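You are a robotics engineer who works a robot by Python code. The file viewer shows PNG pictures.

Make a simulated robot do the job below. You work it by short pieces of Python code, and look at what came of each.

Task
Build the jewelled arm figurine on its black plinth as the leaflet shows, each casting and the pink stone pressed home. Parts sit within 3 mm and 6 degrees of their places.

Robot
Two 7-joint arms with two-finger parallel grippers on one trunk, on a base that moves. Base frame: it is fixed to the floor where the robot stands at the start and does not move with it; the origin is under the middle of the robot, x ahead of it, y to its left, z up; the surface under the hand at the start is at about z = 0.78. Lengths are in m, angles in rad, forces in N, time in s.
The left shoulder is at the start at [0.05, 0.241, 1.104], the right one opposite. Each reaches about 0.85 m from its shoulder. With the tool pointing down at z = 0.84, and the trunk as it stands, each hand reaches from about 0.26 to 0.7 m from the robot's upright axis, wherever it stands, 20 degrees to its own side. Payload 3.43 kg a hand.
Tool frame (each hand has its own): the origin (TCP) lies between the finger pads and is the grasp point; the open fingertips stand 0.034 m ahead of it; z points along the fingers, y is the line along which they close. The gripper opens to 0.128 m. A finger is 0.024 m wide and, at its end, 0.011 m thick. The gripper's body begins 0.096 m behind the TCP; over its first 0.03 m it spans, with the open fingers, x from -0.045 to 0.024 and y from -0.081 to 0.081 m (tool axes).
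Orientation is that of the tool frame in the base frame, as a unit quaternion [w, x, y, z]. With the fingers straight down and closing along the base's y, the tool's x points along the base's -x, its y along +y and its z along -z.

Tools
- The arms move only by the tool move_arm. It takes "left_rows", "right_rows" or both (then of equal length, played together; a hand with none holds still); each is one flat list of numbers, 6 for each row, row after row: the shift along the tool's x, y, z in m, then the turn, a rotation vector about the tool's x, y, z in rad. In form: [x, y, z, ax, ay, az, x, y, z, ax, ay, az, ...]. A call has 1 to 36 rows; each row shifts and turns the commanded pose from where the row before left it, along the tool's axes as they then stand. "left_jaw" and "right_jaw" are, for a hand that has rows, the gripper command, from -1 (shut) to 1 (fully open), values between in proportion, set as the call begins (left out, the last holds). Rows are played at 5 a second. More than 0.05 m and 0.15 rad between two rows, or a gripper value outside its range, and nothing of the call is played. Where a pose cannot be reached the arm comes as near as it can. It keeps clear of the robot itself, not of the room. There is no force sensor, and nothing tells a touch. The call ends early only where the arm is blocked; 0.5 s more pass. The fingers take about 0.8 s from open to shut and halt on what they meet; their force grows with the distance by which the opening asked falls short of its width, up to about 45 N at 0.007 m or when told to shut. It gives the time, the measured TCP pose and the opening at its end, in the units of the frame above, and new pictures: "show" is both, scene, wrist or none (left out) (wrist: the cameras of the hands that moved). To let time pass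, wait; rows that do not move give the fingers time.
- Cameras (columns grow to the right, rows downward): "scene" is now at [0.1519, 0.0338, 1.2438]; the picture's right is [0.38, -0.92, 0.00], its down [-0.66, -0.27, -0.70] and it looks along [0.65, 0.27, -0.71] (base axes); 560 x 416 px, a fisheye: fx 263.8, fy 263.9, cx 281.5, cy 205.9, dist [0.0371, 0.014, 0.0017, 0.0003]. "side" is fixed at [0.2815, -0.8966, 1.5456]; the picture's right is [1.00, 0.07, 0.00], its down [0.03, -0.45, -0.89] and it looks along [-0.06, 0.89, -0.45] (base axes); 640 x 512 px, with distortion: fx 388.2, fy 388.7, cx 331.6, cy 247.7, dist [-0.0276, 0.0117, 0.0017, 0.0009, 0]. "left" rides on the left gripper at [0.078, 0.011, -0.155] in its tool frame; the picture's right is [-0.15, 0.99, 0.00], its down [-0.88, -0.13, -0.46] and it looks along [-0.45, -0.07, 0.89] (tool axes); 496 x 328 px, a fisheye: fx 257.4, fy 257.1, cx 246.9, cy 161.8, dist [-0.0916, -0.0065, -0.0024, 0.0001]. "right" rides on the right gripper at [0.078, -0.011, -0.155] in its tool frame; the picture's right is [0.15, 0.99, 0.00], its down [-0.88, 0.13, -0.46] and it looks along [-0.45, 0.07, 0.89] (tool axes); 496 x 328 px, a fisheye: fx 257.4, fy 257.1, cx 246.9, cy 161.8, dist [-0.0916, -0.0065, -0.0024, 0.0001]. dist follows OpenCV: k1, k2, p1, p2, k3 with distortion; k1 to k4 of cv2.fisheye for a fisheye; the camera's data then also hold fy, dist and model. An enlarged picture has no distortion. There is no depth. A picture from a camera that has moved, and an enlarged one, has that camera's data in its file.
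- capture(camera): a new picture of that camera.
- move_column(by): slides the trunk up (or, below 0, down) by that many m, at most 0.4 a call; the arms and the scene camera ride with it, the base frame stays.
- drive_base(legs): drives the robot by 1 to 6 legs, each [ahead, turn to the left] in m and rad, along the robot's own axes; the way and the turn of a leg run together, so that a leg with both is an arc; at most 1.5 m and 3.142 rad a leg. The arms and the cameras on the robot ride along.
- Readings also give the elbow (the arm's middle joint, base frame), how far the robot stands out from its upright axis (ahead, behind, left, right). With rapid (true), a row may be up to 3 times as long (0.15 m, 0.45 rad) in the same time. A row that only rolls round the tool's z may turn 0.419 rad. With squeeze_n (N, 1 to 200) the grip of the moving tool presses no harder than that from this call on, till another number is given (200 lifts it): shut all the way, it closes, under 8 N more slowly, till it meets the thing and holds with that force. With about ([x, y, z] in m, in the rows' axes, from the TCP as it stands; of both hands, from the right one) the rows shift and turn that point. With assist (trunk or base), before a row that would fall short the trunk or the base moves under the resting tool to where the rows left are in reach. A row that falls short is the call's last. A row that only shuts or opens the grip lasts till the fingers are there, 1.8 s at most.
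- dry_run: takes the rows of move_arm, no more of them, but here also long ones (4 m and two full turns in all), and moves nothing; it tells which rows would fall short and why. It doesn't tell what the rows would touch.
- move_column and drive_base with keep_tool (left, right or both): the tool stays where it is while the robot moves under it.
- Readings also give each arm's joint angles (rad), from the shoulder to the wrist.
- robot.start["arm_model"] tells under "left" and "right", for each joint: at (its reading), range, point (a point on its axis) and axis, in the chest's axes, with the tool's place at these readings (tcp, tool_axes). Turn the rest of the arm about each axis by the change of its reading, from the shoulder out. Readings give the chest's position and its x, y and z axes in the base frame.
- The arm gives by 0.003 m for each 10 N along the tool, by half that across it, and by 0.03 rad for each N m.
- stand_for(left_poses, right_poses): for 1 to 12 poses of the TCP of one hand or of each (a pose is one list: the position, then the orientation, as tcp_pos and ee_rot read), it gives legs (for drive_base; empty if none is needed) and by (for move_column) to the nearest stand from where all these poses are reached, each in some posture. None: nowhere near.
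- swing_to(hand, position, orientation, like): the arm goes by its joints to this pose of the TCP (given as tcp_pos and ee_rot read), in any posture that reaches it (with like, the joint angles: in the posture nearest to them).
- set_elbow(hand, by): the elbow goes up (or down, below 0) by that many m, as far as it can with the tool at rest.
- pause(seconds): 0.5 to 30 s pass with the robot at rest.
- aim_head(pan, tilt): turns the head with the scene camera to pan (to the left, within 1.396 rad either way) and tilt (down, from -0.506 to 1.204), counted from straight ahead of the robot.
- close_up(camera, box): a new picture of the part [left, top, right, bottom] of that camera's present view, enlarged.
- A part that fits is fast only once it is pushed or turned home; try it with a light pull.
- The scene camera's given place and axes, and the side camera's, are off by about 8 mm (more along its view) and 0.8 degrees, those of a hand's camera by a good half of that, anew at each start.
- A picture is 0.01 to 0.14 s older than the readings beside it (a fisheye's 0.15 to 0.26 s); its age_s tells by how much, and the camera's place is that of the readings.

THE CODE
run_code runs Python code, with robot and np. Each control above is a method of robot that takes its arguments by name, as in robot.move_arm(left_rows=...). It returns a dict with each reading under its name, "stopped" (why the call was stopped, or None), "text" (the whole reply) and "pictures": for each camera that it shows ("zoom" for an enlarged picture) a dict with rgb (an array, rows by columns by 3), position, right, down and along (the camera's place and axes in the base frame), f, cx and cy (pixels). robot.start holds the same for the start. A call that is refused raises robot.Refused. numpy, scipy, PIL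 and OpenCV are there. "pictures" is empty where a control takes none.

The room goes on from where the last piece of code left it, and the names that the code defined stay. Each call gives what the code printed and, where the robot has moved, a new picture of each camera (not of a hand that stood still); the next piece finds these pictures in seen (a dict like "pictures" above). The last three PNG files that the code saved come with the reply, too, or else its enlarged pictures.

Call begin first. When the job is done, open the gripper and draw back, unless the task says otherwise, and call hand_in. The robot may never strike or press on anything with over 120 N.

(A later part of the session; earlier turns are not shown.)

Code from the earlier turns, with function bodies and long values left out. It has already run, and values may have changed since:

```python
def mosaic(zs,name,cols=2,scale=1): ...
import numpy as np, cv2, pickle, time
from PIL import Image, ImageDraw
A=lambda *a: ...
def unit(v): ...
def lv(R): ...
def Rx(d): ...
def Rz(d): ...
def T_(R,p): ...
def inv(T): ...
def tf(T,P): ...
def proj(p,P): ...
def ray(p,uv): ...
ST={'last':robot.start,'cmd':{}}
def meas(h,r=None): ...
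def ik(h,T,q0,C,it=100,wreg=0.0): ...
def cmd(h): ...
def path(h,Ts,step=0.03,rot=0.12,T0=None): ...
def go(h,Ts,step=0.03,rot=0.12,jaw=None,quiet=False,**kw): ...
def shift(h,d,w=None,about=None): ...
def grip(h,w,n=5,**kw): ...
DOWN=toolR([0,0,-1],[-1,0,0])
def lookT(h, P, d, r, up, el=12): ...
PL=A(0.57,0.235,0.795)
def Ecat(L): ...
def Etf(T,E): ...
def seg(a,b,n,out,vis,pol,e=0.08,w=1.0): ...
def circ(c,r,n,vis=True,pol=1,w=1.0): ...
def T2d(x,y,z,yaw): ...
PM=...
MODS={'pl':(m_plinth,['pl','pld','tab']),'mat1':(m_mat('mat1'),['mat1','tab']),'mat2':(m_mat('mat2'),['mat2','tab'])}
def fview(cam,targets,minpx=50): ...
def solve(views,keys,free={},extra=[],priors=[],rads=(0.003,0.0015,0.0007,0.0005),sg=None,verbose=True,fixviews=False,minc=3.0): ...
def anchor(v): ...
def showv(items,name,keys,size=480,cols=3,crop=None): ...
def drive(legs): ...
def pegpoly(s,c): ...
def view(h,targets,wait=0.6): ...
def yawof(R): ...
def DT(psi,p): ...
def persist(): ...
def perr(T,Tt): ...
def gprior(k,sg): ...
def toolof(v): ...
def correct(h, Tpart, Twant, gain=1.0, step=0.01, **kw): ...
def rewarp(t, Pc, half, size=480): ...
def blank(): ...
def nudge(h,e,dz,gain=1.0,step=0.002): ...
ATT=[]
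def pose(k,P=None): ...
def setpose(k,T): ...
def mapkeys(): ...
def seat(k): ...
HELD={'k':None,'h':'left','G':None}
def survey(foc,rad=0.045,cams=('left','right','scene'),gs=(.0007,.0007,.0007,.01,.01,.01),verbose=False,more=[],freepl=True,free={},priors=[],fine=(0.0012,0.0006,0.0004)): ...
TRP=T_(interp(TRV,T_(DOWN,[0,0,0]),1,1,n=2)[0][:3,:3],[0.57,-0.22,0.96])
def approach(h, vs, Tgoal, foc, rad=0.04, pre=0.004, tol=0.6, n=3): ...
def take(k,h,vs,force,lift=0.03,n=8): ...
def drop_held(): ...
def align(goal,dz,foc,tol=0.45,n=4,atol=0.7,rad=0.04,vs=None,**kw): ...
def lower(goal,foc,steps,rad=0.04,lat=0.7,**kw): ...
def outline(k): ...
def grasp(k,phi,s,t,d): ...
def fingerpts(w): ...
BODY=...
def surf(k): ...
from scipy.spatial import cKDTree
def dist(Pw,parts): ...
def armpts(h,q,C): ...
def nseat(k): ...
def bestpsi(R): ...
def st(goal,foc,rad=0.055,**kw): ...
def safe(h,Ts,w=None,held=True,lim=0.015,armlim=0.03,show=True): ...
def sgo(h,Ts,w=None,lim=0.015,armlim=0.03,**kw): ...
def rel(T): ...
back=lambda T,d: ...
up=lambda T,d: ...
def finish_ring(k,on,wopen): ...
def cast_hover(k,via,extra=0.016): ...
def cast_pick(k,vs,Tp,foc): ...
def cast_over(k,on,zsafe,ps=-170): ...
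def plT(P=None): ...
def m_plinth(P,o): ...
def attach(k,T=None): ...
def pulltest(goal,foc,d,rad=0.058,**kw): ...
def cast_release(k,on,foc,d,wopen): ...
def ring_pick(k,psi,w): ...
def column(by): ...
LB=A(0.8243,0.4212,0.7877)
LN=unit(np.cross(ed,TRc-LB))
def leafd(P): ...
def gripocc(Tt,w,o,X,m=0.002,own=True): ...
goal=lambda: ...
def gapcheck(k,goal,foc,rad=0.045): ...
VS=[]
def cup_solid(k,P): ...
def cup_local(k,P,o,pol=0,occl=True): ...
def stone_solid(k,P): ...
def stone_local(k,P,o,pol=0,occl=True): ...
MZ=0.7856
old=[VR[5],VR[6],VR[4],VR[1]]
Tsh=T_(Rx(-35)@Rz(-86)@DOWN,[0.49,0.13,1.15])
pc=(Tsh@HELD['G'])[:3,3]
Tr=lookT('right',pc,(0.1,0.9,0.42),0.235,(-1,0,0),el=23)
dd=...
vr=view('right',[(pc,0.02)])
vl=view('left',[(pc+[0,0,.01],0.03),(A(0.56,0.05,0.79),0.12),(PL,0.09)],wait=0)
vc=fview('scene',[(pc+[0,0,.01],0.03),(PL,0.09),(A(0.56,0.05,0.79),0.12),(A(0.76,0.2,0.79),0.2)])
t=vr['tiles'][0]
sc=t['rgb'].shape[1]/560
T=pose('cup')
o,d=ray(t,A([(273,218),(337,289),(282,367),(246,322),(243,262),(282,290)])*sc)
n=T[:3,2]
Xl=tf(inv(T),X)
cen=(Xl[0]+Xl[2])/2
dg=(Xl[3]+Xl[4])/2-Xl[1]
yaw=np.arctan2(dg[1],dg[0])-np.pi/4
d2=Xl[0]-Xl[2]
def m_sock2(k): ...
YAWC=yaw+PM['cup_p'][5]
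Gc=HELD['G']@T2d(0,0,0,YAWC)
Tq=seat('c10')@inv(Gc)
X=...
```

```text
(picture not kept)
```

```python
drive([[0.075,0]])
goal=lambda:seat('c10'); Tq=goal()@inv(HELD['G'])
sgo('left',[DT(-160,up(Tq,0.05)[:3,3]),up(Tq,0.045),up(Tq,0.022)],lim=0.008); print(ST['last']['left_joint angles'])
TRV2=lookT('right',[0.577,0.27,1.065],(-0.05,1,-0.18),0.31,(-1,0,0),el=19)
sgo('right',TRV2)
foc=goal()[:3,3]+[0,0,0.012]
UG=dict(gs=(.0005,.0005,.0005,.008,.008,.0002),freepl=False)
vs=survey(foc,0.04,gs=(.001,.001,.001,.015,.015,.0002),fine=(0.002,0.0012,0.0006,0.0004),verbose=True)
print(perr(pose('cup'),goal()))
showv([(x,0) for x in vs],'a.png',['cup','c10'],size=480)
```

```text
[0.1692, 0.0008, 0.005] [0.5862, 0.2706, 1.1734] [0.5725, -0.2165, 1.059] [0.17, 0.0, 1.2153]
left hand-tower 15 arm-tower 216 low 1.093 leaflet 373 ik 0.000 jointmargin 0.07 [ 1.88  0.98 -1.44  1.86  1.87 -1.89 -2.78] every row is in reach
left at [0.5779 0.2705 1.1392] err [ 0.87 -0.02  1.81 -0.18 -0.14 -0.14] w 0.0248
[1.92, 0.984, -1.491, 1.868, 1.89, -1.862, -2.784]
right hand-tower 95 arm-tower 286 low 1.022 leaflet 280 ik 0.000 jointmargin 0.42 [ 0.88  0.2  -0.75  1.42 -1.25  1.14 -2.43] every row is in reach
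right at [0.6407 0.1263 1.0924] err [ 1.26 -1.06  0.96 -0.3   0.08  0.22] w 0.003
edges 2217 median |res| mm 0.135 within .25mm 0.72
 view 0 left vs reading [ 0.1 -0.9 -0.1 -2.  -1.8  0.2] sd [0.06 0.06 0.08 0.14 0.18 0.23]
 view 1 right vs reading [-0.7  1.5 -0.2  0.2 -0.1  2.6] sd [0.08 0.07 0.11 0.39 0.48 0.15]
 view 2 scene [-0.   0.  -0.   0.   0.1  0.1] sd [0.1  0.1  0.08 0.17 0.18 0.16]
  pl [572.98 247.58  62.03] sd [0.04 0.03 0.47]
  cup_p [ 0.35  0.26  1.13  0.46 -3.17 -0.  ] sd [0.08 0.07 0.06 2.67 3.25 0.2 ]
plinth [ 0.1 -0.  -1.5] tool-cmd [ 1.48  0.59  1.97 -0.29  0.05 -0.05] dG [ 0.4  0.2 -1.  -0.1  0.1  0. ]
[ 1.5643  0.0578 25.0175 -0.4674 -0.0015  0.0271]
at 594 s; pictures: scene, right, left, side, a.png
```

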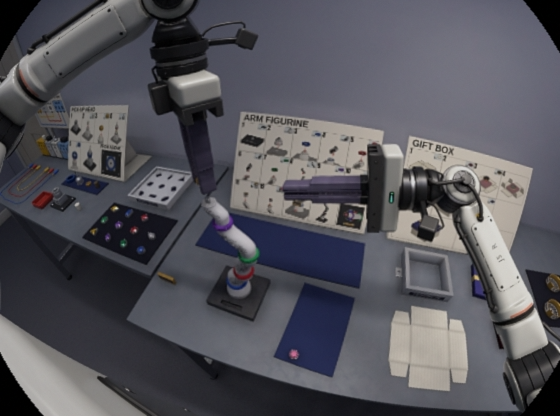

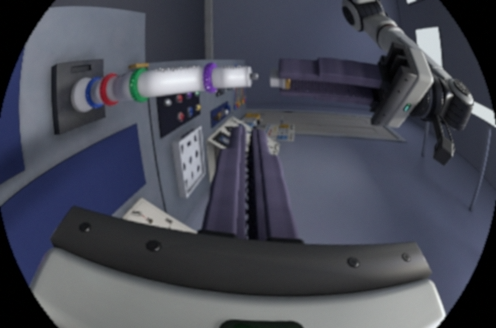

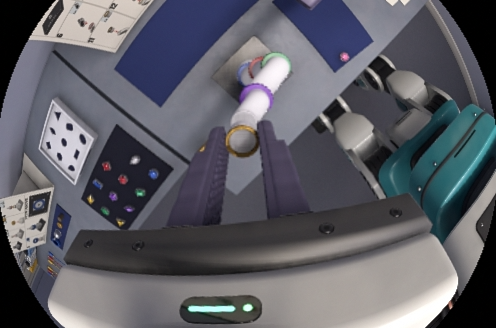

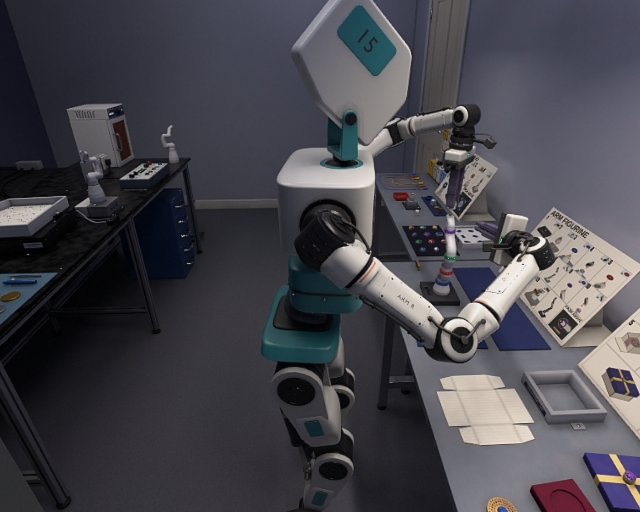

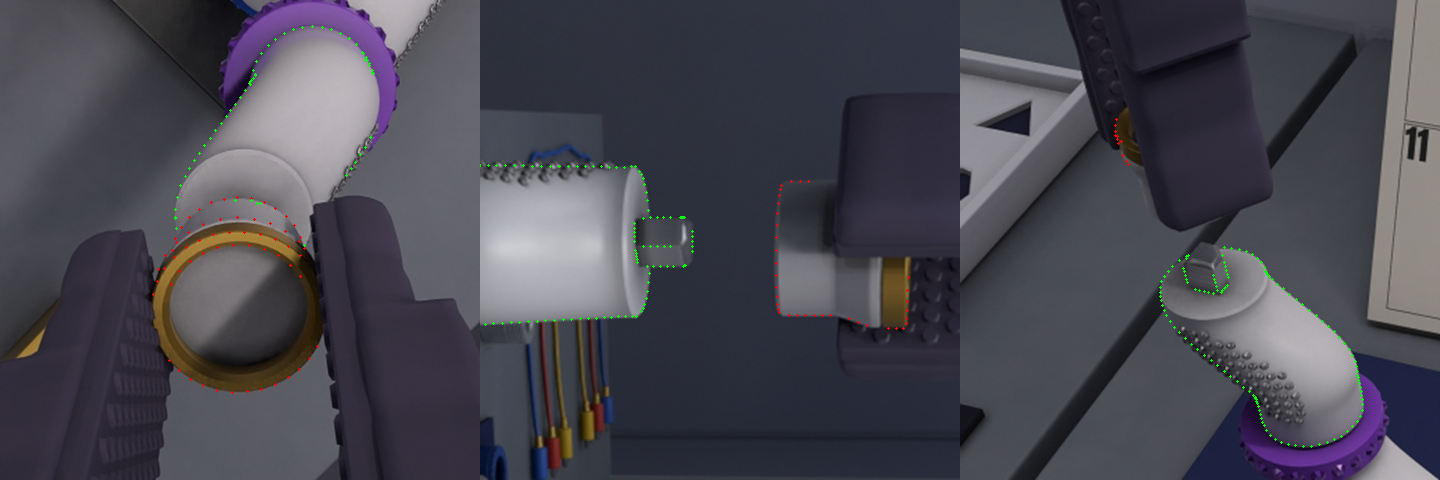

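```python
g0=goal()
for k in('c6','c8','c10','purple','green'): setpose(k,pose(k))
setpose('cup',pose('cup'))
solve(vs,mapkeys()+ATT+['cup'],{'pl':None,'cup_p':None,'c10_p':None,'c8_p':None,'c6_p':None,'purple_p':[0,1,2],'green_p':[0,1,2]},priors=gprior('cup',[.001,.001,.001,.01,.01,.0002])+sum([gprior(k,[.0006,.0006,.0006,.005,.005,.005]) for k in('c6','c8','c10','purple','green')],[]),rads=(0.001,0.0006,0.0004),verbose=False)
print('top moved',perr(goal(),g0).round(2),'goal',goal()[:3,3],np.degrees(lv(goal()[:3,:3]@plT()[:3,:3].T)).round(2)); HELD['G']=inv(toolof(vs[0]))@pose('cup')
correct('left',pose('cup'),up(goal(),0.016),step=0.005)
vs,e=align(goal,0.012,foc,rad=0.04,atol=0.8,tol=0.6,n=5,**UG)
if np.hypot(*e[:2])<1.1:
    vs,e,ok=lower(goal,foc,[0.0098,0.0058],rad=0.04,lat=0.35,**UG)
showv([(x,0) for x in vs],'a.png',['cup','c10'],size=400)
```

```text
top moved [-0.07 -0.49 -0.32  0.11 -0.04  0.02] goal [0.5768 0.2697 1.0712] [-0.22 -0.01  0.29]
plinth [0. 0. 0.] tool-cmd [ 1.79 -0.4   2.61 -0.08  0.17 -0.06] dG [-0.1  0.  -0.  -0.1 -0.1  0. ]
  err [ 0.19 -0.23 16.54  0.08  0.24  0.01]
plinth [0. 0. 0.] tool-cmd [ 1.59  0.3   2.63 -0.09  0.15 -0.03] dG [-0.  -0.   0.   0.2 -0.  -0. ]
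  err [-0.15  0.69 11.97  0.23  0.14  0.04]
plinth [0. 0. 0.] tool-cmd [ 1.87 -0.25  2.72 -0.08  0.16 -0.08] dG [ 0.  -0.1  0.1 -0.   0.1  0. ]
  err [ 0.3  -0.34 11.94  0.19  0.08 -0.01]
plinth [0. 0. 0.] tool-cmd [ 2.02 -0.41  2.29 -0.08  0.15 -0.05] dG [-0.  0.  0.  0. -0.  0.]
  want 9.799999999999999 err [ 0.3  -0.37  9.37  0.24  0.09  0.01]
plinth [0. 0. 0.] tool-cmd [ 1.93  0.11  1.92 -0.08  0.16 -0.03] dG [-0.   0.1 -0.2 -0.1 -0.1  0. ]
  want 5.8 err [0.05 0.24 5.59 0.21 0.23 0.03]
at 601 s; pictures: scene, left, side, a.png
```

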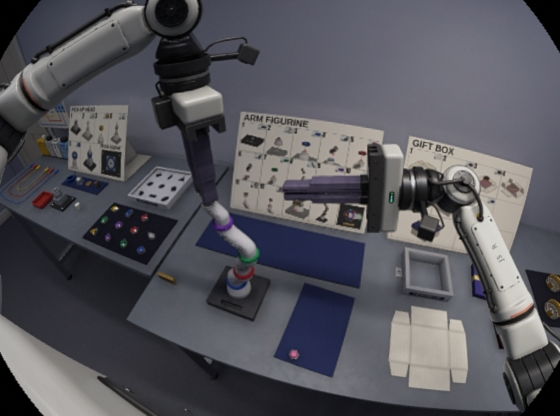

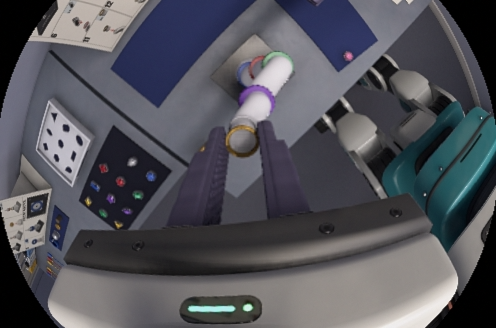

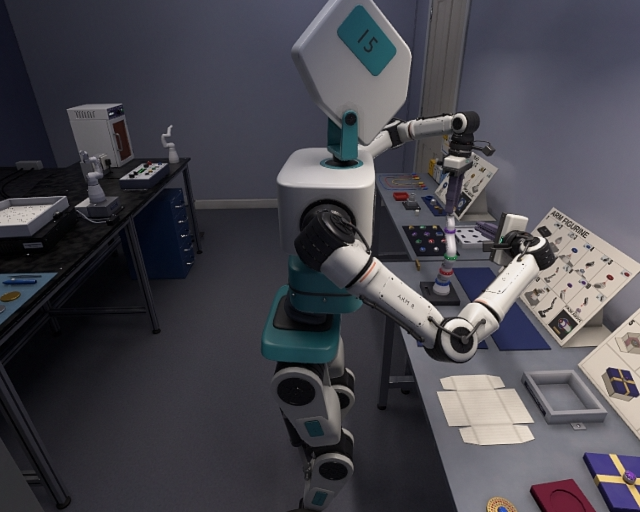

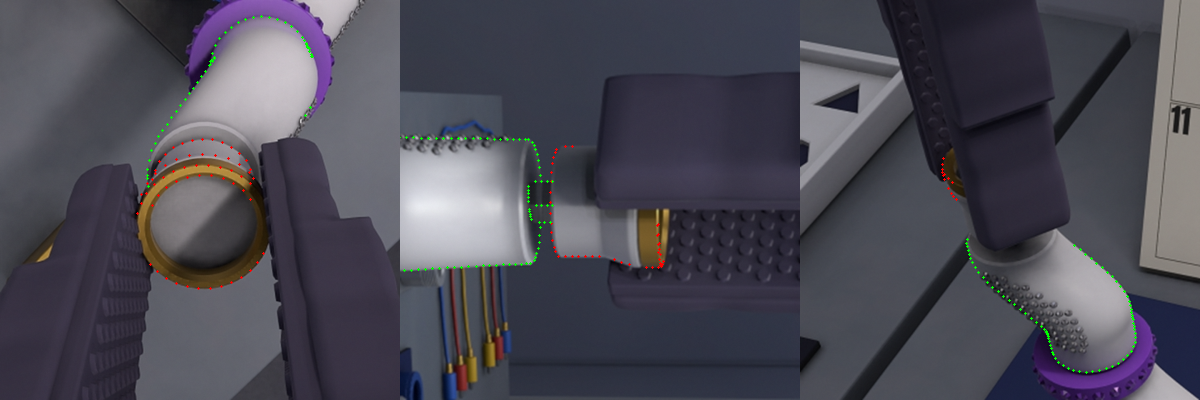

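```python
nudge('left',[0,0],-0.0058,step=0.001); vs,e=st(goal,foc,0.04,**UG)
assert e[2]<1.2
nudge('left',[0,0],-0.005,step=0.001); va,e=st(goal,foc,0.04,**UG)
nudge('left',[0,0],0.005,step=0.001)
vb,e=pulltest(goal,foc,0.002,rad=0.04,gs=UG['gs'])
c=goal()[:3,3]
mosaic([rewarp(x[1]['tiles'][0],tf(inv(x[1]['T']),c),0.022,400) for x in(va,vb)],'a.png')
```

```text
plinth [0. 0. 0.] tool-cmd [ 1.59 -0.29  2.39 -0.07  0.18 -0.06] dG [ 0.  -0.1  0.2  0.2  0.2 -0. ]
  err [-0.24 -0.09  0.01  0.29 -0.07  0.01]
plinth [0. 0. 0.] tool-cmd [ 1.48 -0.11  7.46 -0.19 -0.15 -0.01] dG [ 0.1 -0.1  0.   0.1  0.2  0. ]
  err [ 0.    0.01  0.04  0.12 -0.58  0.06]
plinth [0.3 0.1 5.8] tool-cmd [ 1.04 -0.44  0.55 -0.05  0.07 -0.1 ] dG [ 0.  -0.1  0.1  0.4  0.2 -0. ]
  joint gap [ 0.12 -0.08 -0.16  0.47 -0.63 -0.36] seat rose 0.17 plinth z,tilt [0.1 3.  0.5]
at 607 s; pictures: scene, left, side, a.png
```

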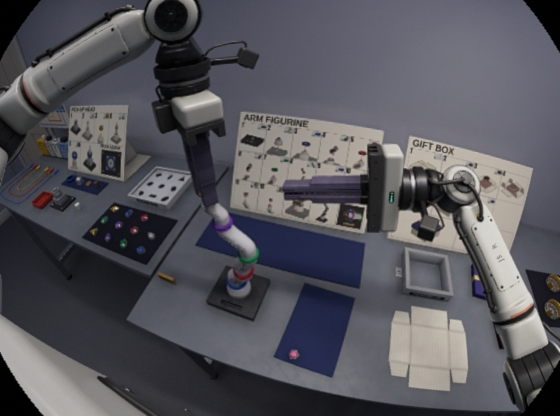

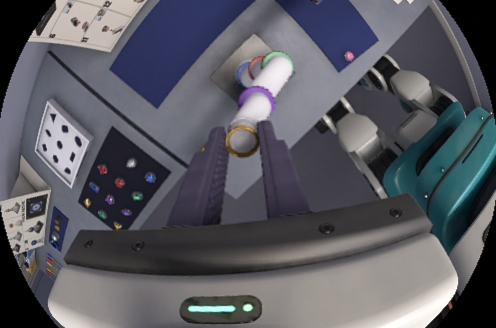

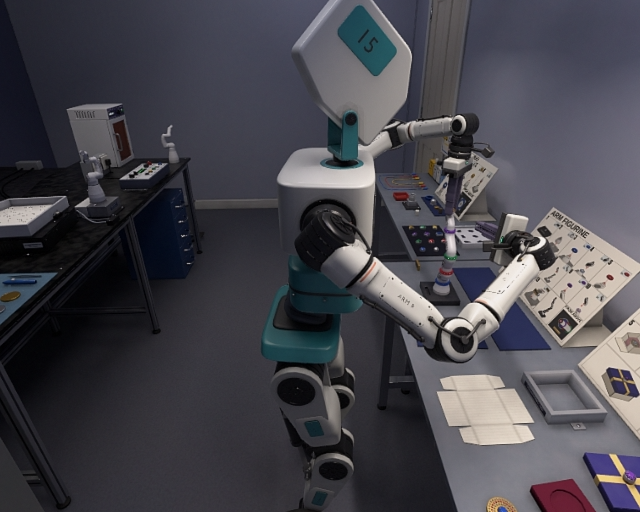

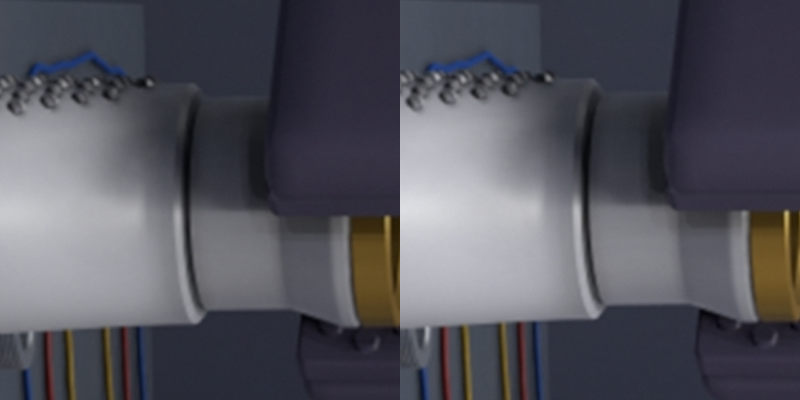

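```python
nudge('left',[0,0],-0.002,step=0.001); PM['plt'][:]=0
grip('left',0.045,n=6); drop_held(); go('left',shift('left',[0,0,0.045]),step=0.01)
vs=survey(foc,0.04); attach('cup',goal())
vs=survey(foc,0.04,free={'cup_p':[0,1,2,3,4]},priors=gprior('cup',[.001,.001,.001,.01,.01,.01])); print('cup',perr(pose('cup'),goal()).round(2),PM['pl']); persist(); anchor(vs[0])
showv([(x,0) for x in vs],'a.png',['cup','c10'],size=330)
o,d=ray(vs[2]['full'],[(354,216),(283,207),(262,204)]); Pl=o+d*(((LB-o)@LN)/(d@LN))[:,None]; print(Pl)
vc=fview('scene',[(Pl[0],0.042),(Pl[1],0.045)],minpx=30)
mosaic(vc['tiles'],'b.png',cols=2)
```

```text
left width 0.0449 err [ 0.96  0.62  1.25 -0.12 -0.1  -0.  ]
left at [0.5746 0.2696 1.1582] err [-0.74 -0.48  0.85 -0.12 -0.1  -0.11] w 0.0449
plinth [-0.   0.1 -1.2] tool-cmd [-0.49 -0.31  1.83 -0.22  0.04 -0.06]
plinth [-0.  -0.   0.5] tool-cmd [-0.44 -0.44  1.77 -0.2   0.05 -0.07]
cup [ 0.05 -0.05 -0.01  0.44 -0.23  0.  ] [0.5733 0.2476 0.0682]
[[0.8975 0.0471 0.8273]
 [0.8635 0.2549 0.816 ]
 [0.8534 0.3198 0.8133]]
at 612 s; pictures: scene, left, side, a.png, b.png
```

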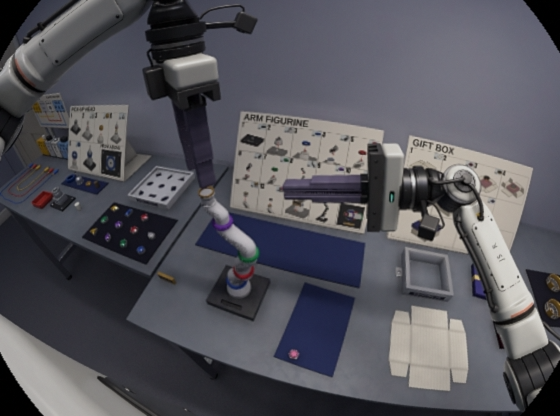

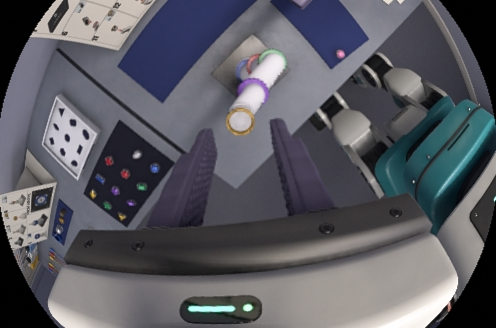

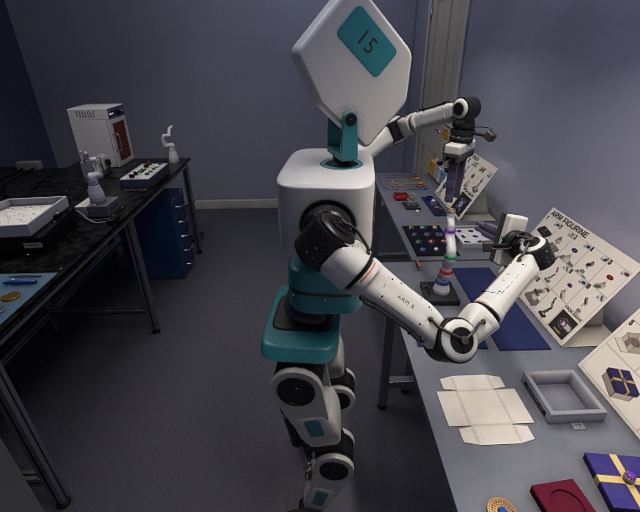

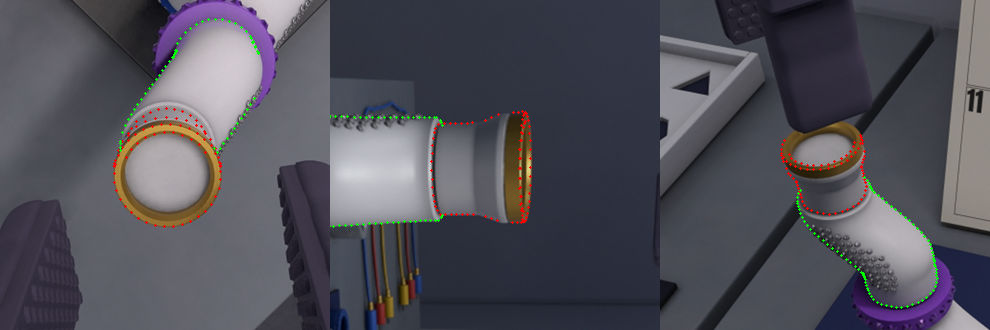

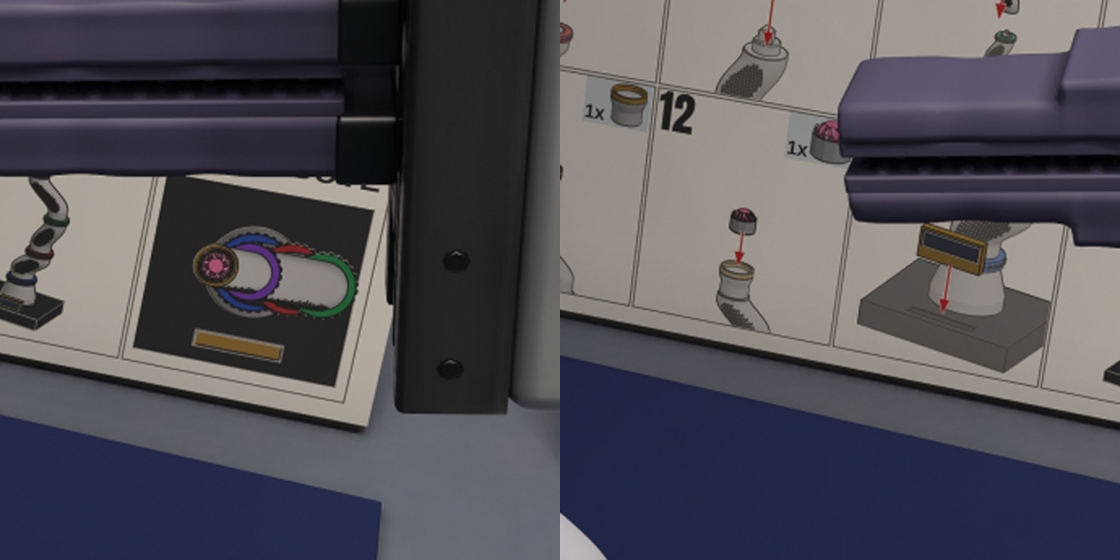

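```python
o,d=ray(vc['tiles'][0],[(216,266)]); Ps=(o+d*(((LB-o)@LN)/(d@LN))[:,None])[0]
Tl=lookT('right',Ps,(0.75,0.35,-0.6),0.27,(-0.3,1,0.2),el=20)
sgo('right',[rel(up(TRP,0.10)),Tl])
v=view('right',[(Ps,0.02),(Ps+[0,-0.018,-0.004],0.05)])
# rectify onto the leaflet's plane
ex=unit(A(0.8571,0.1929,0)-A(0.8444,0.2907,0)); ey=np.cross(LN,ex); print(ey)
def rect_img(t,c,half,n=500):
    u=np.linspace(-half,half,n); U,V=np.meshgrid(u,-u); X=c+U[...,None]*ex+V[...,None]*ey; uv=proj(t,X.reshape(-1,3)).reshape(n,n,2).astype(np.float32)
    return Image.fromarray(cv2.remap(t['rgb'],uv[...,0],uv[...,1],cv2.INTER_CUBIC))
mosaic([rect_img(v['tiles'][0],Ps,0.014),rect_img(v['tiles'][1],Ps+0.018*ex-0.005*ey,0.045)],'a.png')
```

```text
right hand-tower 106 arm-tower 274 low 0.852 leaflet 54 ik 0.000 jointmargin 0.25 [ 0.68  0.26 -0.77  1.35 -2.61  0.74 -0.98] every row is in reach
right at [ 0.8313 -0.0233  0.8789] err [-0.76 -0.66 -2.34  0.02  0.11  0.02] w 0.003
[0.5207 0.0676 0.8511]
at 618 s; pictures: scene, right, side, a.png
```

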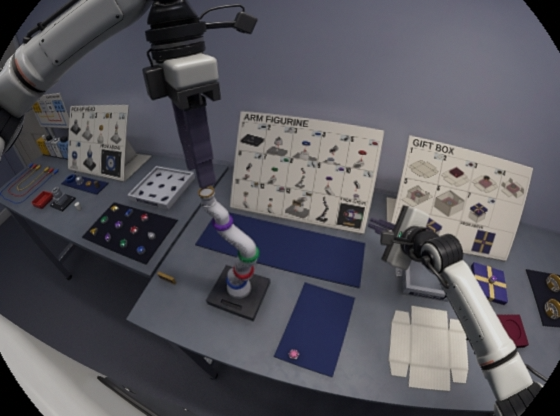

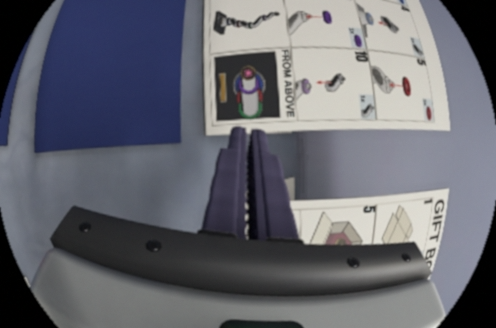

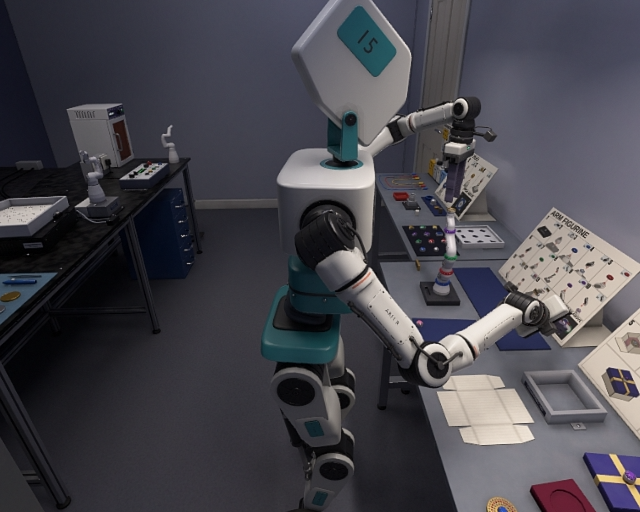

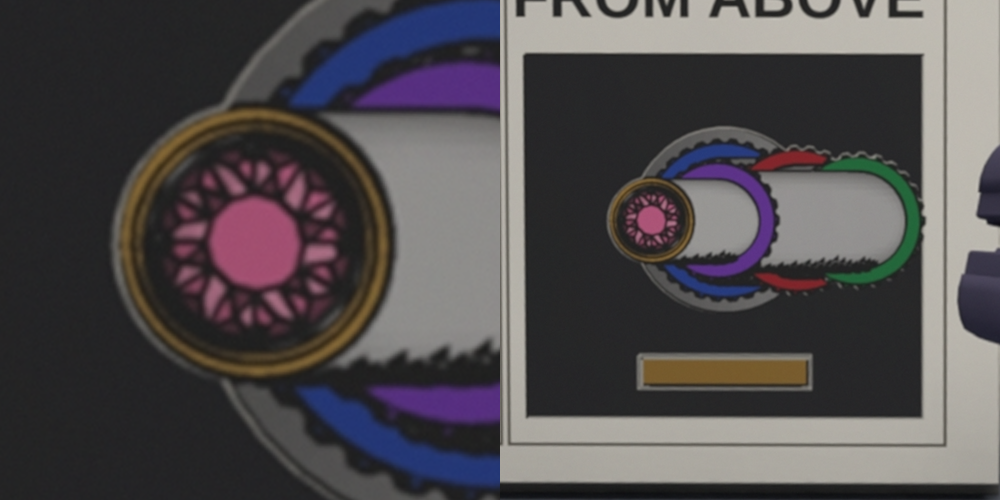

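```python
sgo('right',[back(cmd('right'),0.08),rel(up(TRP,0.10))])
PM['flo']=A(0.0104,0.018); Tc0=T2d(0.5714,0.0885,MZ,0)
def m_flo(P,o):
    ol=tf(inv(Tc0),o); return Etf(Tc0,circ([0,0,P['flo'][1]],P['flo'][0],40,vis=lambda X,u:(unit((ol-X)*[1,1,0])*u).sum(1)<-0.45,pol=1))
MODS['flo']=(m_flo,['flo'])
solve([dict(x,occ=[]) for x in VS+old],['flo'],{'flo':None},rads=(0.0008,0.0005,0.0003),fixviews=True)
c=pose('stone')[:3,3]; print(c,yawof(pose('stone')))
sgo('left',[DT(-213,[0.577,0.27,1.18]),DT(-120,[0.53,0.17,1.18]),DT(-28,[0.483,0.071,1.12]),DT(-28,c+[0,0,0.034+0.03])],w=0.036)
vs=survey(c+[0,0,.008],0.025,cams=('left',),freepl=False)
showv([(vs[0],0)],'a.png',['stone'],size=360)
```

```text
right hand-tower 208 arm-tower 279 low 0.859 leaflet 67 ik 0.000 jointmargin 0.24 [ 0.88  1.08 -0.59  1.92 -1.22  1.62 -2.32] every row is in reach
right at [ 0.5718 -0.2173  1.0627] err [-0.89 -0.95  2.7  -0.12 -0.27  0.13] w 0.003
edges 102 median |res| mm 0.078 within .25mm 0.93
  flo [10.34 18.21] sd [0.06 0.08]
[0.4833 0.0714 0.7856] 17.134726163229697
left hand-tower 42 arm-tower 88 low 0.816 leaflet 320 ik 0.000 jointmargin 0.06 [ 1.89  0.17 -2.36  2.1   1.5  -0.78  1.34] every row is in reach
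left at [0.4867 0.0712 0.8472] err [ 3.35 -0.24 -2.4   0.42 -0.22 -0.02] w 0.0356
plinth [0. 0. 0.] tool-cmd [ 2.67  0.4  -1.18  0.3  -0.14 -0.05]
at 631 s; pictures: scene, right, left, side, a.png
```

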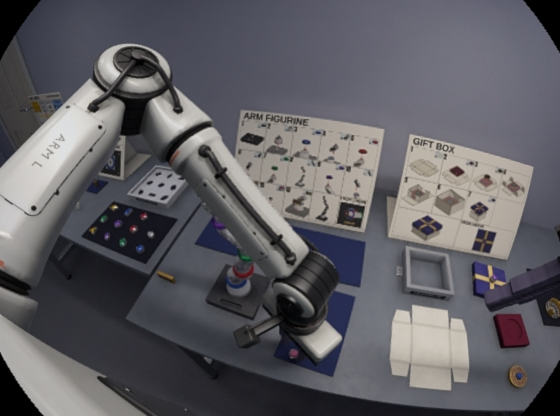

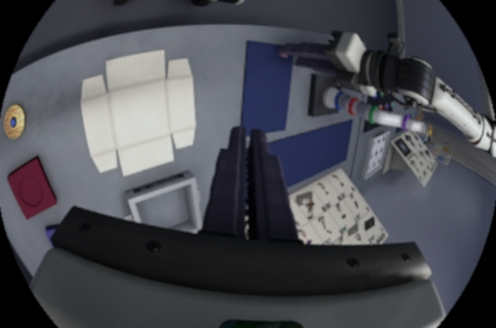

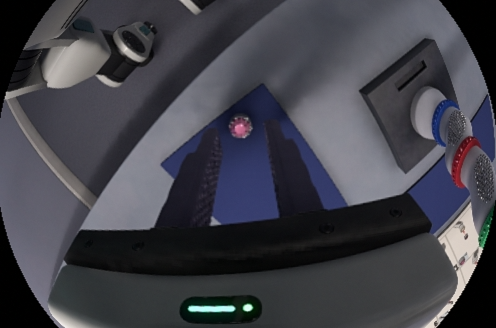

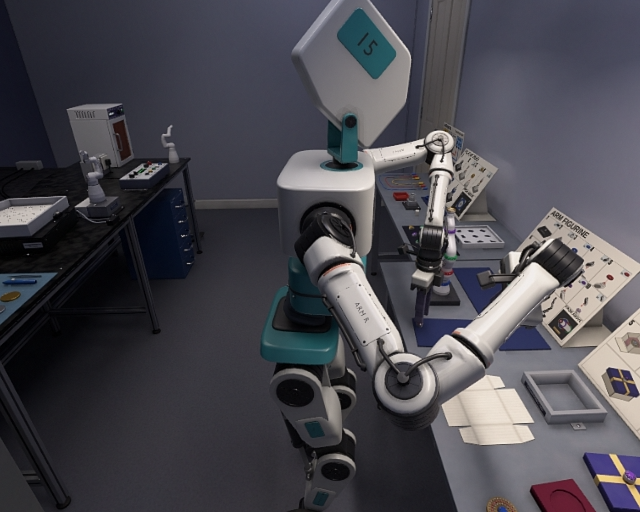

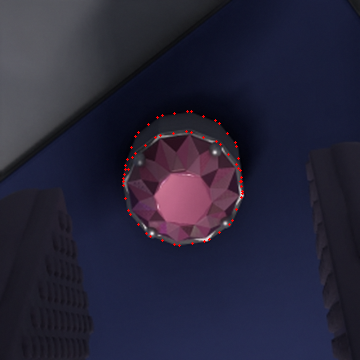

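```python
vs=approach('left',vs,DT(-27.9,c+[0,0,0.034+0.0056]),c+[0,0,.008],rad=0.025,tol=0.6,n=4)
take('stone','left',vs,40)
vs=survey((meas('left')@HELD['G'])[:3,3]+[0,0,.008],0.025,cams=('left',),freepl=False,gs=(.001,.001,.0003,.01,.01,.01)); print(HELD['G'])
anchor(vs[0]); showv([(vs[0],0)],'a.png',['stone'],size=360)
```

```text
plinth [0. 0. 0.] tool-cmd [-1.11  0.8   0.47 -0.18 -0.24 -0.11]
plinth [0. 0. 0.] tool-cmd [-1.    1.85  0.29 -0.1   0.2  -0.25]
 off [ 0.11  1.05 -0.19  0.08  0.44 -0.13]
plinth [0. 0. 0.] tool-cmd [-1.52  1.25  0.31 -0.29 -0.02  0.12]
 off [-0.52 -0.6   0.03 -0.19 -0.21  0.37]
plinth [0. 0. 0.] tool-cmd [-1.8   0.3   0.28 -0.01 -0.13 -0.02]
 off [-0.28 -0.96 -0.05  0.28 -0.11 -0.14]
plinth [0. 0. 0.] tool-cmd [-0.79  1.12  0.84 -0.15 -0.02 -0.14]
 off [ 1.01  0.82  0.56 -0.15  0.11 -0.12]
left width 0.0181 err [ 0.16  0.76  0.78 -0.12 -0.1  -0.02]
left at [0.4843 0.0719 0.8562] err [-0.06 -0.36  0.44  0.03 -0.08  0.12] w 0.0181
plinth [0. 0. 0.] tool-cmd [-0.48 -0.58 -0.21  0.01 -0.04  0.12] dG [-0.1  1.1  0.2 -0.2 -0.8  0. ]
[[-0.7054  0.7087  0.0149  0.0003]
 [ 0.7087  0.7055 -0.0065  0.    ]
 [-0.0151  0.0059 -0.9999  0.0404]
 [ 0.      0.      0.      1.    ]]
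at 641 s; pictures: scene, left, side, a.png
```

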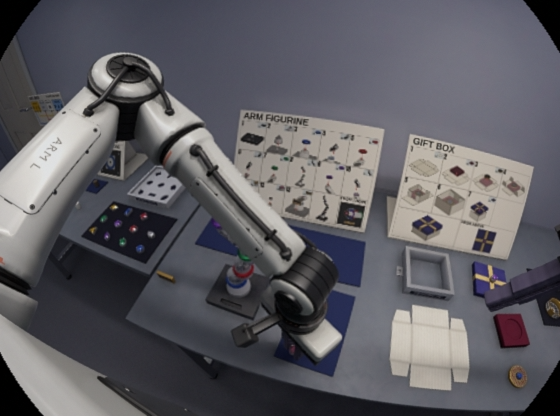

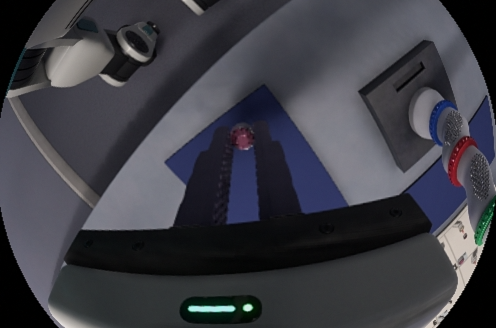

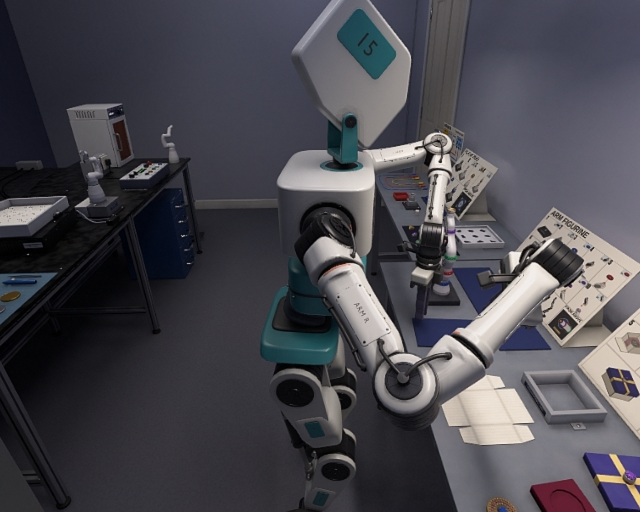

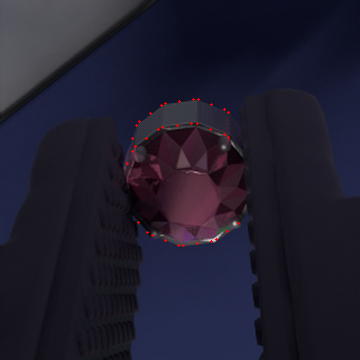

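```python
G=HELD['G']; y=yawof(DOWN@G[:3,:3]); G[:3,:3]=DOWN.T@Rz(y); print(G.round(3))
def goal():
    T=pose('cup')@T_(np.eye(3),[0,0,0.018]); return T_(Rz(yawof(plT())+45),T[:3,3])
Tq=goal()@inv(HELD['G']); print('psi',yawof(Tq[:3,:3]@DOWN.T),Tq[:3,3])
sgo('left',[DT(-28,[0.483,0.071,1.10]),DT(-70,[0.52,0.15,1.18]),up(Tq,0.05),up(Tq,0.018)],lim=0.008)
TRV2=lookT('right',[0.577,0.27,1.085],(0.0,1,-0.2),0.30,(-1,0,0),el=19)
sgo('right',TRV2)
foc=goal()[:3,3]+[0,0,0.004]
SGS=dict(gs=(.0005,.0005,.0005,.004,.004,.003),freepl=False)
vs=survey(foc,0.035,gs=(.001,.001,.001,.004,.004,.003),fine=(0.0015,0.0008,0.0005,0.0004),free={'cup_p':[0,1,2],'c10_p':[0,1,2]},priors=[((lambda P,a=PM['cup_p'].copy():(P['cup_p']-a)/0.0005),['cup_p']),((lambda P,a=PM['c10_p'].copy():(P['c10_p']-a)/0.0005),['c10_p'])],verbose=True)
print(perr(pose('stone'),goal()))
showv([(x,0) for x in vs],'a.png',['stone','cup','c10'],size=480)
```

```text
[[-0.705  0.709  0.     0.   ]
 [ 0.709  0.705  0.     0.   ]
 [ 0.     0.    -1.     0.04 ]
 [ 0.     0.     0.     1.   ]]
psi -86.22872333957116 [0.5769 0.2694 1.1296]
left hand-tower 15 arm-tower 76 low 0.830 leaflet 335 ik 0.000 jointmargin 0.13 [ 2.09  0.97 -1.66  1.86  1.96 -1.81 -0.59] every row is in reach
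left at [0.5799 0.2687 1.1473] err [ 3.04 -0.71 -0.29  0.08  0.08  0.2 ] w 0.0181
right hand-tower 95 arm-tower 288 low 1.029 leaflet 302 ik 0.000 jointmargin 0.40 [ 0.91  0.21 -0.76  1.52 -1.33  1.07 -2.28] every row is in reach
right at [0.6305 0.1352 1.1134] err [-1.73  0.33  0.61 -0.38 -0.03 -0.05] w 0.003
edges 1986 median |res| mm 0.133 within .25mm 0.74
 view 0 left vs reading [-0.2 -0.6 -1.2  0.2  3.3  0.2] sd [0.11 0.09 0.13 0.23 0.26 0.49]
 view 1 right vs reading [-1.   1.   0.8 -0.7  0.6  0.6] sd [0.1  0.08 0.13 0.37 0.48 0.22]
 view 2 scene [ 0.2  0.   0.2 -0.  -0.3  0. ] sd [0.14 0.13 0.1  0.2  0.22 0.2 ]
  pl [573.39 247.75  68.04] sd [0.04 0.05 0.59]
  cup_p [-0.09  0.27 -0.23  4.54  7.43  0.  ] sd [0.06 0.05 0.06]
  c10_p [ 0.31 -0.02 -0.46  0.73  1.8  -0.61] sd [0.06 0.06 0.08]
  stone_p [-0.47  0.22  0.93  0.97  0.78 -0.15] sd [0.09 0.11 0.08 3.47 3.44 2.95]
plinth [ 0.1  0.2 -0.1] tool-cmd [ 2.97 -1.05  1.5   0.33  0.1   0.17] dG [ 0.3  0.1 -1.2  0.   0.1  0. ]
[ 2.6521 -0.7975 20.8762  0.4294  0.1546  0.1687]
at 650 s; pictures: scene, right, left, side, a.png
```

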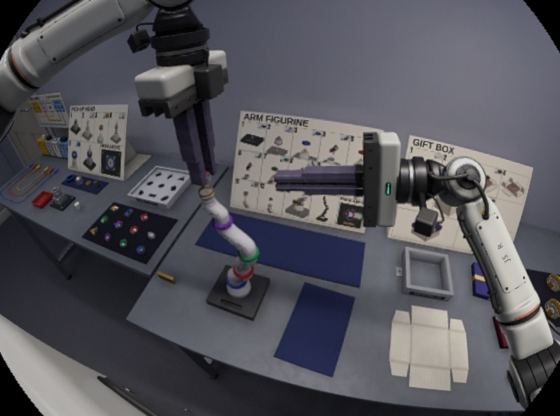

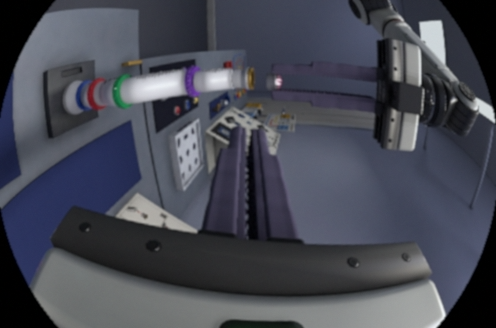

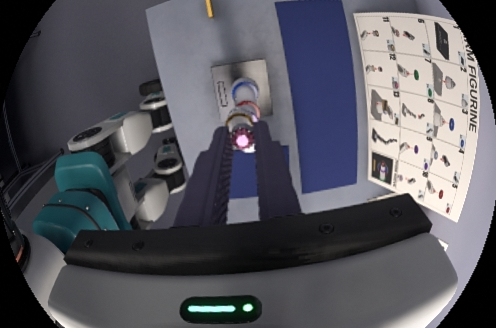

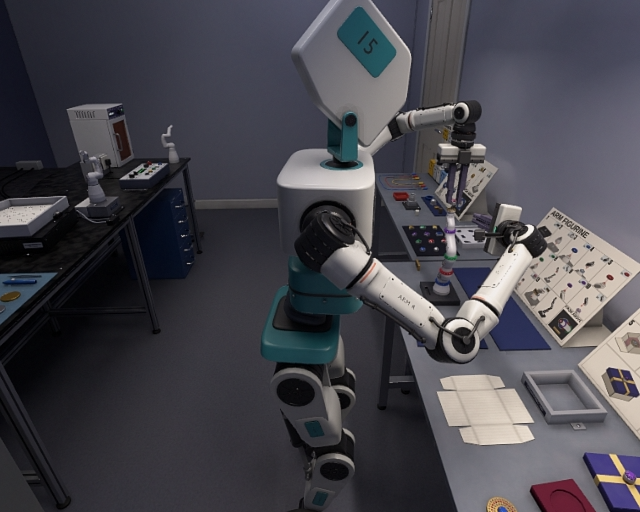

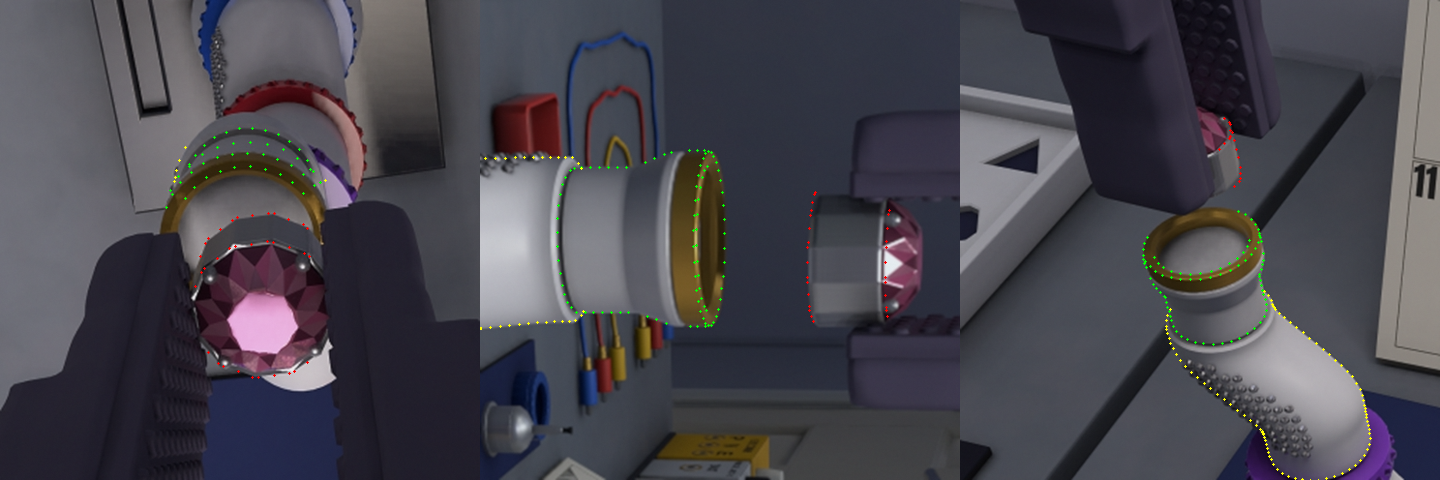

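```python
import inspect
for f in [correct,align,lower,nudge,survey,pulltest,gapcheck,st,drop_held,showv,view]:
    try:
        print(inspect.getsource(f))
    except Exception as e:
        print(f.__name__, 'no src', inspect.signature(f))
print(perr(pose('stone'),goal()))
print(HELD)
blank()
```

```text
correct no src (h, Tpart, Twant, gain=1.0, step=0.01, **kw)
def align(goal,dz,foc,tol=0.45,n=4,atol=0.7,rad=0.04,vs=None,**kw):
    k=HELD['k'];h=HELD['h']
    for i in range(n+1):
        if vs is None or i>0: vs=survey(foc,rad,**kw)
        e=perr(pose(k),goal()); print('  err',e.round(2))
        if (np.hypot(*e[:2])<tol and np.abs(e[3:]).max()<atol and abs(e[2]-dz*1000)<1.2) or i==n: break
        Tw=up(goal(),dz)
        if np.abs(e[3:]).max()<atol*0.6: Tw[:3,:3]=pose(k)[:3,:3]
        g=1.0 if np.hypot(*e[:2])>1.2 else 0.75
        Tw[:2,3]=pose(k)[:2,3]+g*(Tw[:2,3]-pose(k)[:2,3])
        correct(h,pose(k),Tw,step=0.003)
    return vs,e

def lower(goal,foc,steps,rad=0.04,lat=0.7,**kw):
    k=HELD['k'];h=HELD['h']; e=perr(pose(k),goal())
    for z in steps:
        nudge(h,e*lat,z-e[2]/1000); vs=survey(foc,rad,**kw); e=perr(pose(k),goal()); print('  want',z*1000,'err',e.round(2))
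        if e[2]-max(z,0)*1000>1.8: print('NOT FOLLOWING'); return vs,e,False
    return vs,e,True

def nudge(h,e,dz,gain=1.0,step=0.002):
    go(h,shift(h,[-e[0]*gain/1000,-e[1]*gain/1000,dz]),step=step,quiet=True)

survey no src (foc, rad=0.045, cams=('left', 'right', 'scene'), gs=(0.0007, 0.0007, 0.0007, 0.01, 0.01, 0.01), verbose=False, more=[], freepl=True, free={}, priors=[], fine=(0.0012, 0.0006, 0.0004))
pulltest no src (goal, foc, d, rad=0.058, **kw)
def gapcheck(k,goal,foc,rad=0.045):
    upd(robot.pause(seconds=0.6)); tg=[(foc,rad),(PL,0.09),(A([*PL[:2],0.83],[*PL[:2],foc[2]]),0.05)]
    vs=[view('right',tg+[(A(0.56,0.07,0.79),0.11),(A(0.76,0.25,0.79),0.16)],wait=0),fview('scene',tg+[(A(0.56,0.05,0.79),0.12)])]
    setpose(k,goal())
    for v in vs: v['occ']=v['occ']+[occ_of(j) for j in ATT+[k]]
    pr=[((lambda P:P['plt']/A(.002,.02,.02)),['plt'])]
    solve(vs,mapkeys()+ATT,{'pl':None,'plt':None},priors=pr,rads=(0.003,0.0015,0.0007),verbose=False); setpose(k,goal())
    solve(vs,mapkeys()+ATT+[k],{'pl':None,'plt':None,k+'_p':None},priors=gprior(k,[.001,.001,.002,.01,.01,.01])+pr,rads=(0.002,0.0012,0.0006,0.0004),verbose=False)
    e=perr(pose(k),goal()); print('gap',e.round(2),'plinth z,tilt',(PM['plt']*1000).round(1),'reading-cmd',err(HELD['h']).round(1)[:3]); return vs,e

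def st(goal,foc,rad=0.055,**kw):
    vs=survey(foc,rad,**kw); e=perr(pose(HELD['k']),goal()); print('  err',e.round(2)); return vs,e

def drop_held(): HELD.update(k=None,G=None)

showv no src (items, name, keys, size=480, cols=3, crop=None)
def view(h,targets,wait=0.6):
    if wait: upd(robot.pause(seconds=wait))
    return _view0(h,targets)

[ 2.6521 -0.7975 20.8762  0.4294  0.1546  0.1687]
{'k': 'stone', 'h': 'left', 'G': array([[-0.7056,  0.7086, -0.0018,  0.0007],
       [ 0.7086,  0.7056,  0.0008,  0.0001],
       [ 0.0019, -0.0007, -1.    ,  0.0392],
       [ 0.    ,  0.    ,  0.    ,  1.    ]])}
at 650 s; pictures: a.png
```

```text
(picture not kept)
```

```python
correct('left',pose('stone'),up(goal(),0.012),step=0.005)
vs,e=align(goal,0.007,foc,rad=0.035,atol=0.8,tol=0.5,n=5,**SGS)
print(len(vs),[v.get('cam') for v in vs])
showv([(v,0) for v in vs],'a.png',['stone','cup'],520)
```

```text
plinth [0. 0. 0.] tool-cmd [3.25 0.43 0.89 0.12 0.17 0.31] dG [-0.1 -0.   0.4 -0.1  0.3  0. ]
  err [ 0.23  1.25 11.    0.05  0.02  0.11]
plinth [0. 0. 0.] tool-cmd [ 2.68 -0.96  0.85  0.31  0.1   0.37] dG [ 0.  -0.  -0.2 -0.   0.   0. ]
  err [-0.52 -1.22  7.13  0.26 -0.08  0.16]
plinth [0. 0. 0.] tool-cmd [ 2.1  -1.21  0.1   0.32  0.1   0.35] dG [ 0.   0.1  0.1 -0.  -0.1  0. ]
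  err [-0.48 -0.21  6.15  0.22 -0.09  0.13]
plinth [0. 0. 0.] tool-cmd [ 1.24 -0.89  0.25  0.26  0.06  0.36] dG [-0.  -0.1 -0.1 -0.   0.2  0. ]
  err [-1.09  0.21  7.22  0.36 -0.14  0.13]
plinth [0. 0. 0.] tool-cmd [0.91 0.1  0.25 0.1  0.14 0.27] dG [-0.   0.1 -0.1 -0.   0.1  0. ]
  err [-0.59  0.93  7.12  0.34 -0.08  0.03]
plinth [0. 0. 0.] tool-cmd [0.51 0.81 0.37 0.1  0.15 0.28] dG [ 0.   0.  -0.   0.   0.1  0. ]
  err [-0.55  0.96  7.13  0.39 -0.05 -0.01]
3 ['left', 'right', 'scene']
at 657 s; pictures: scene, left, side, a.png
```

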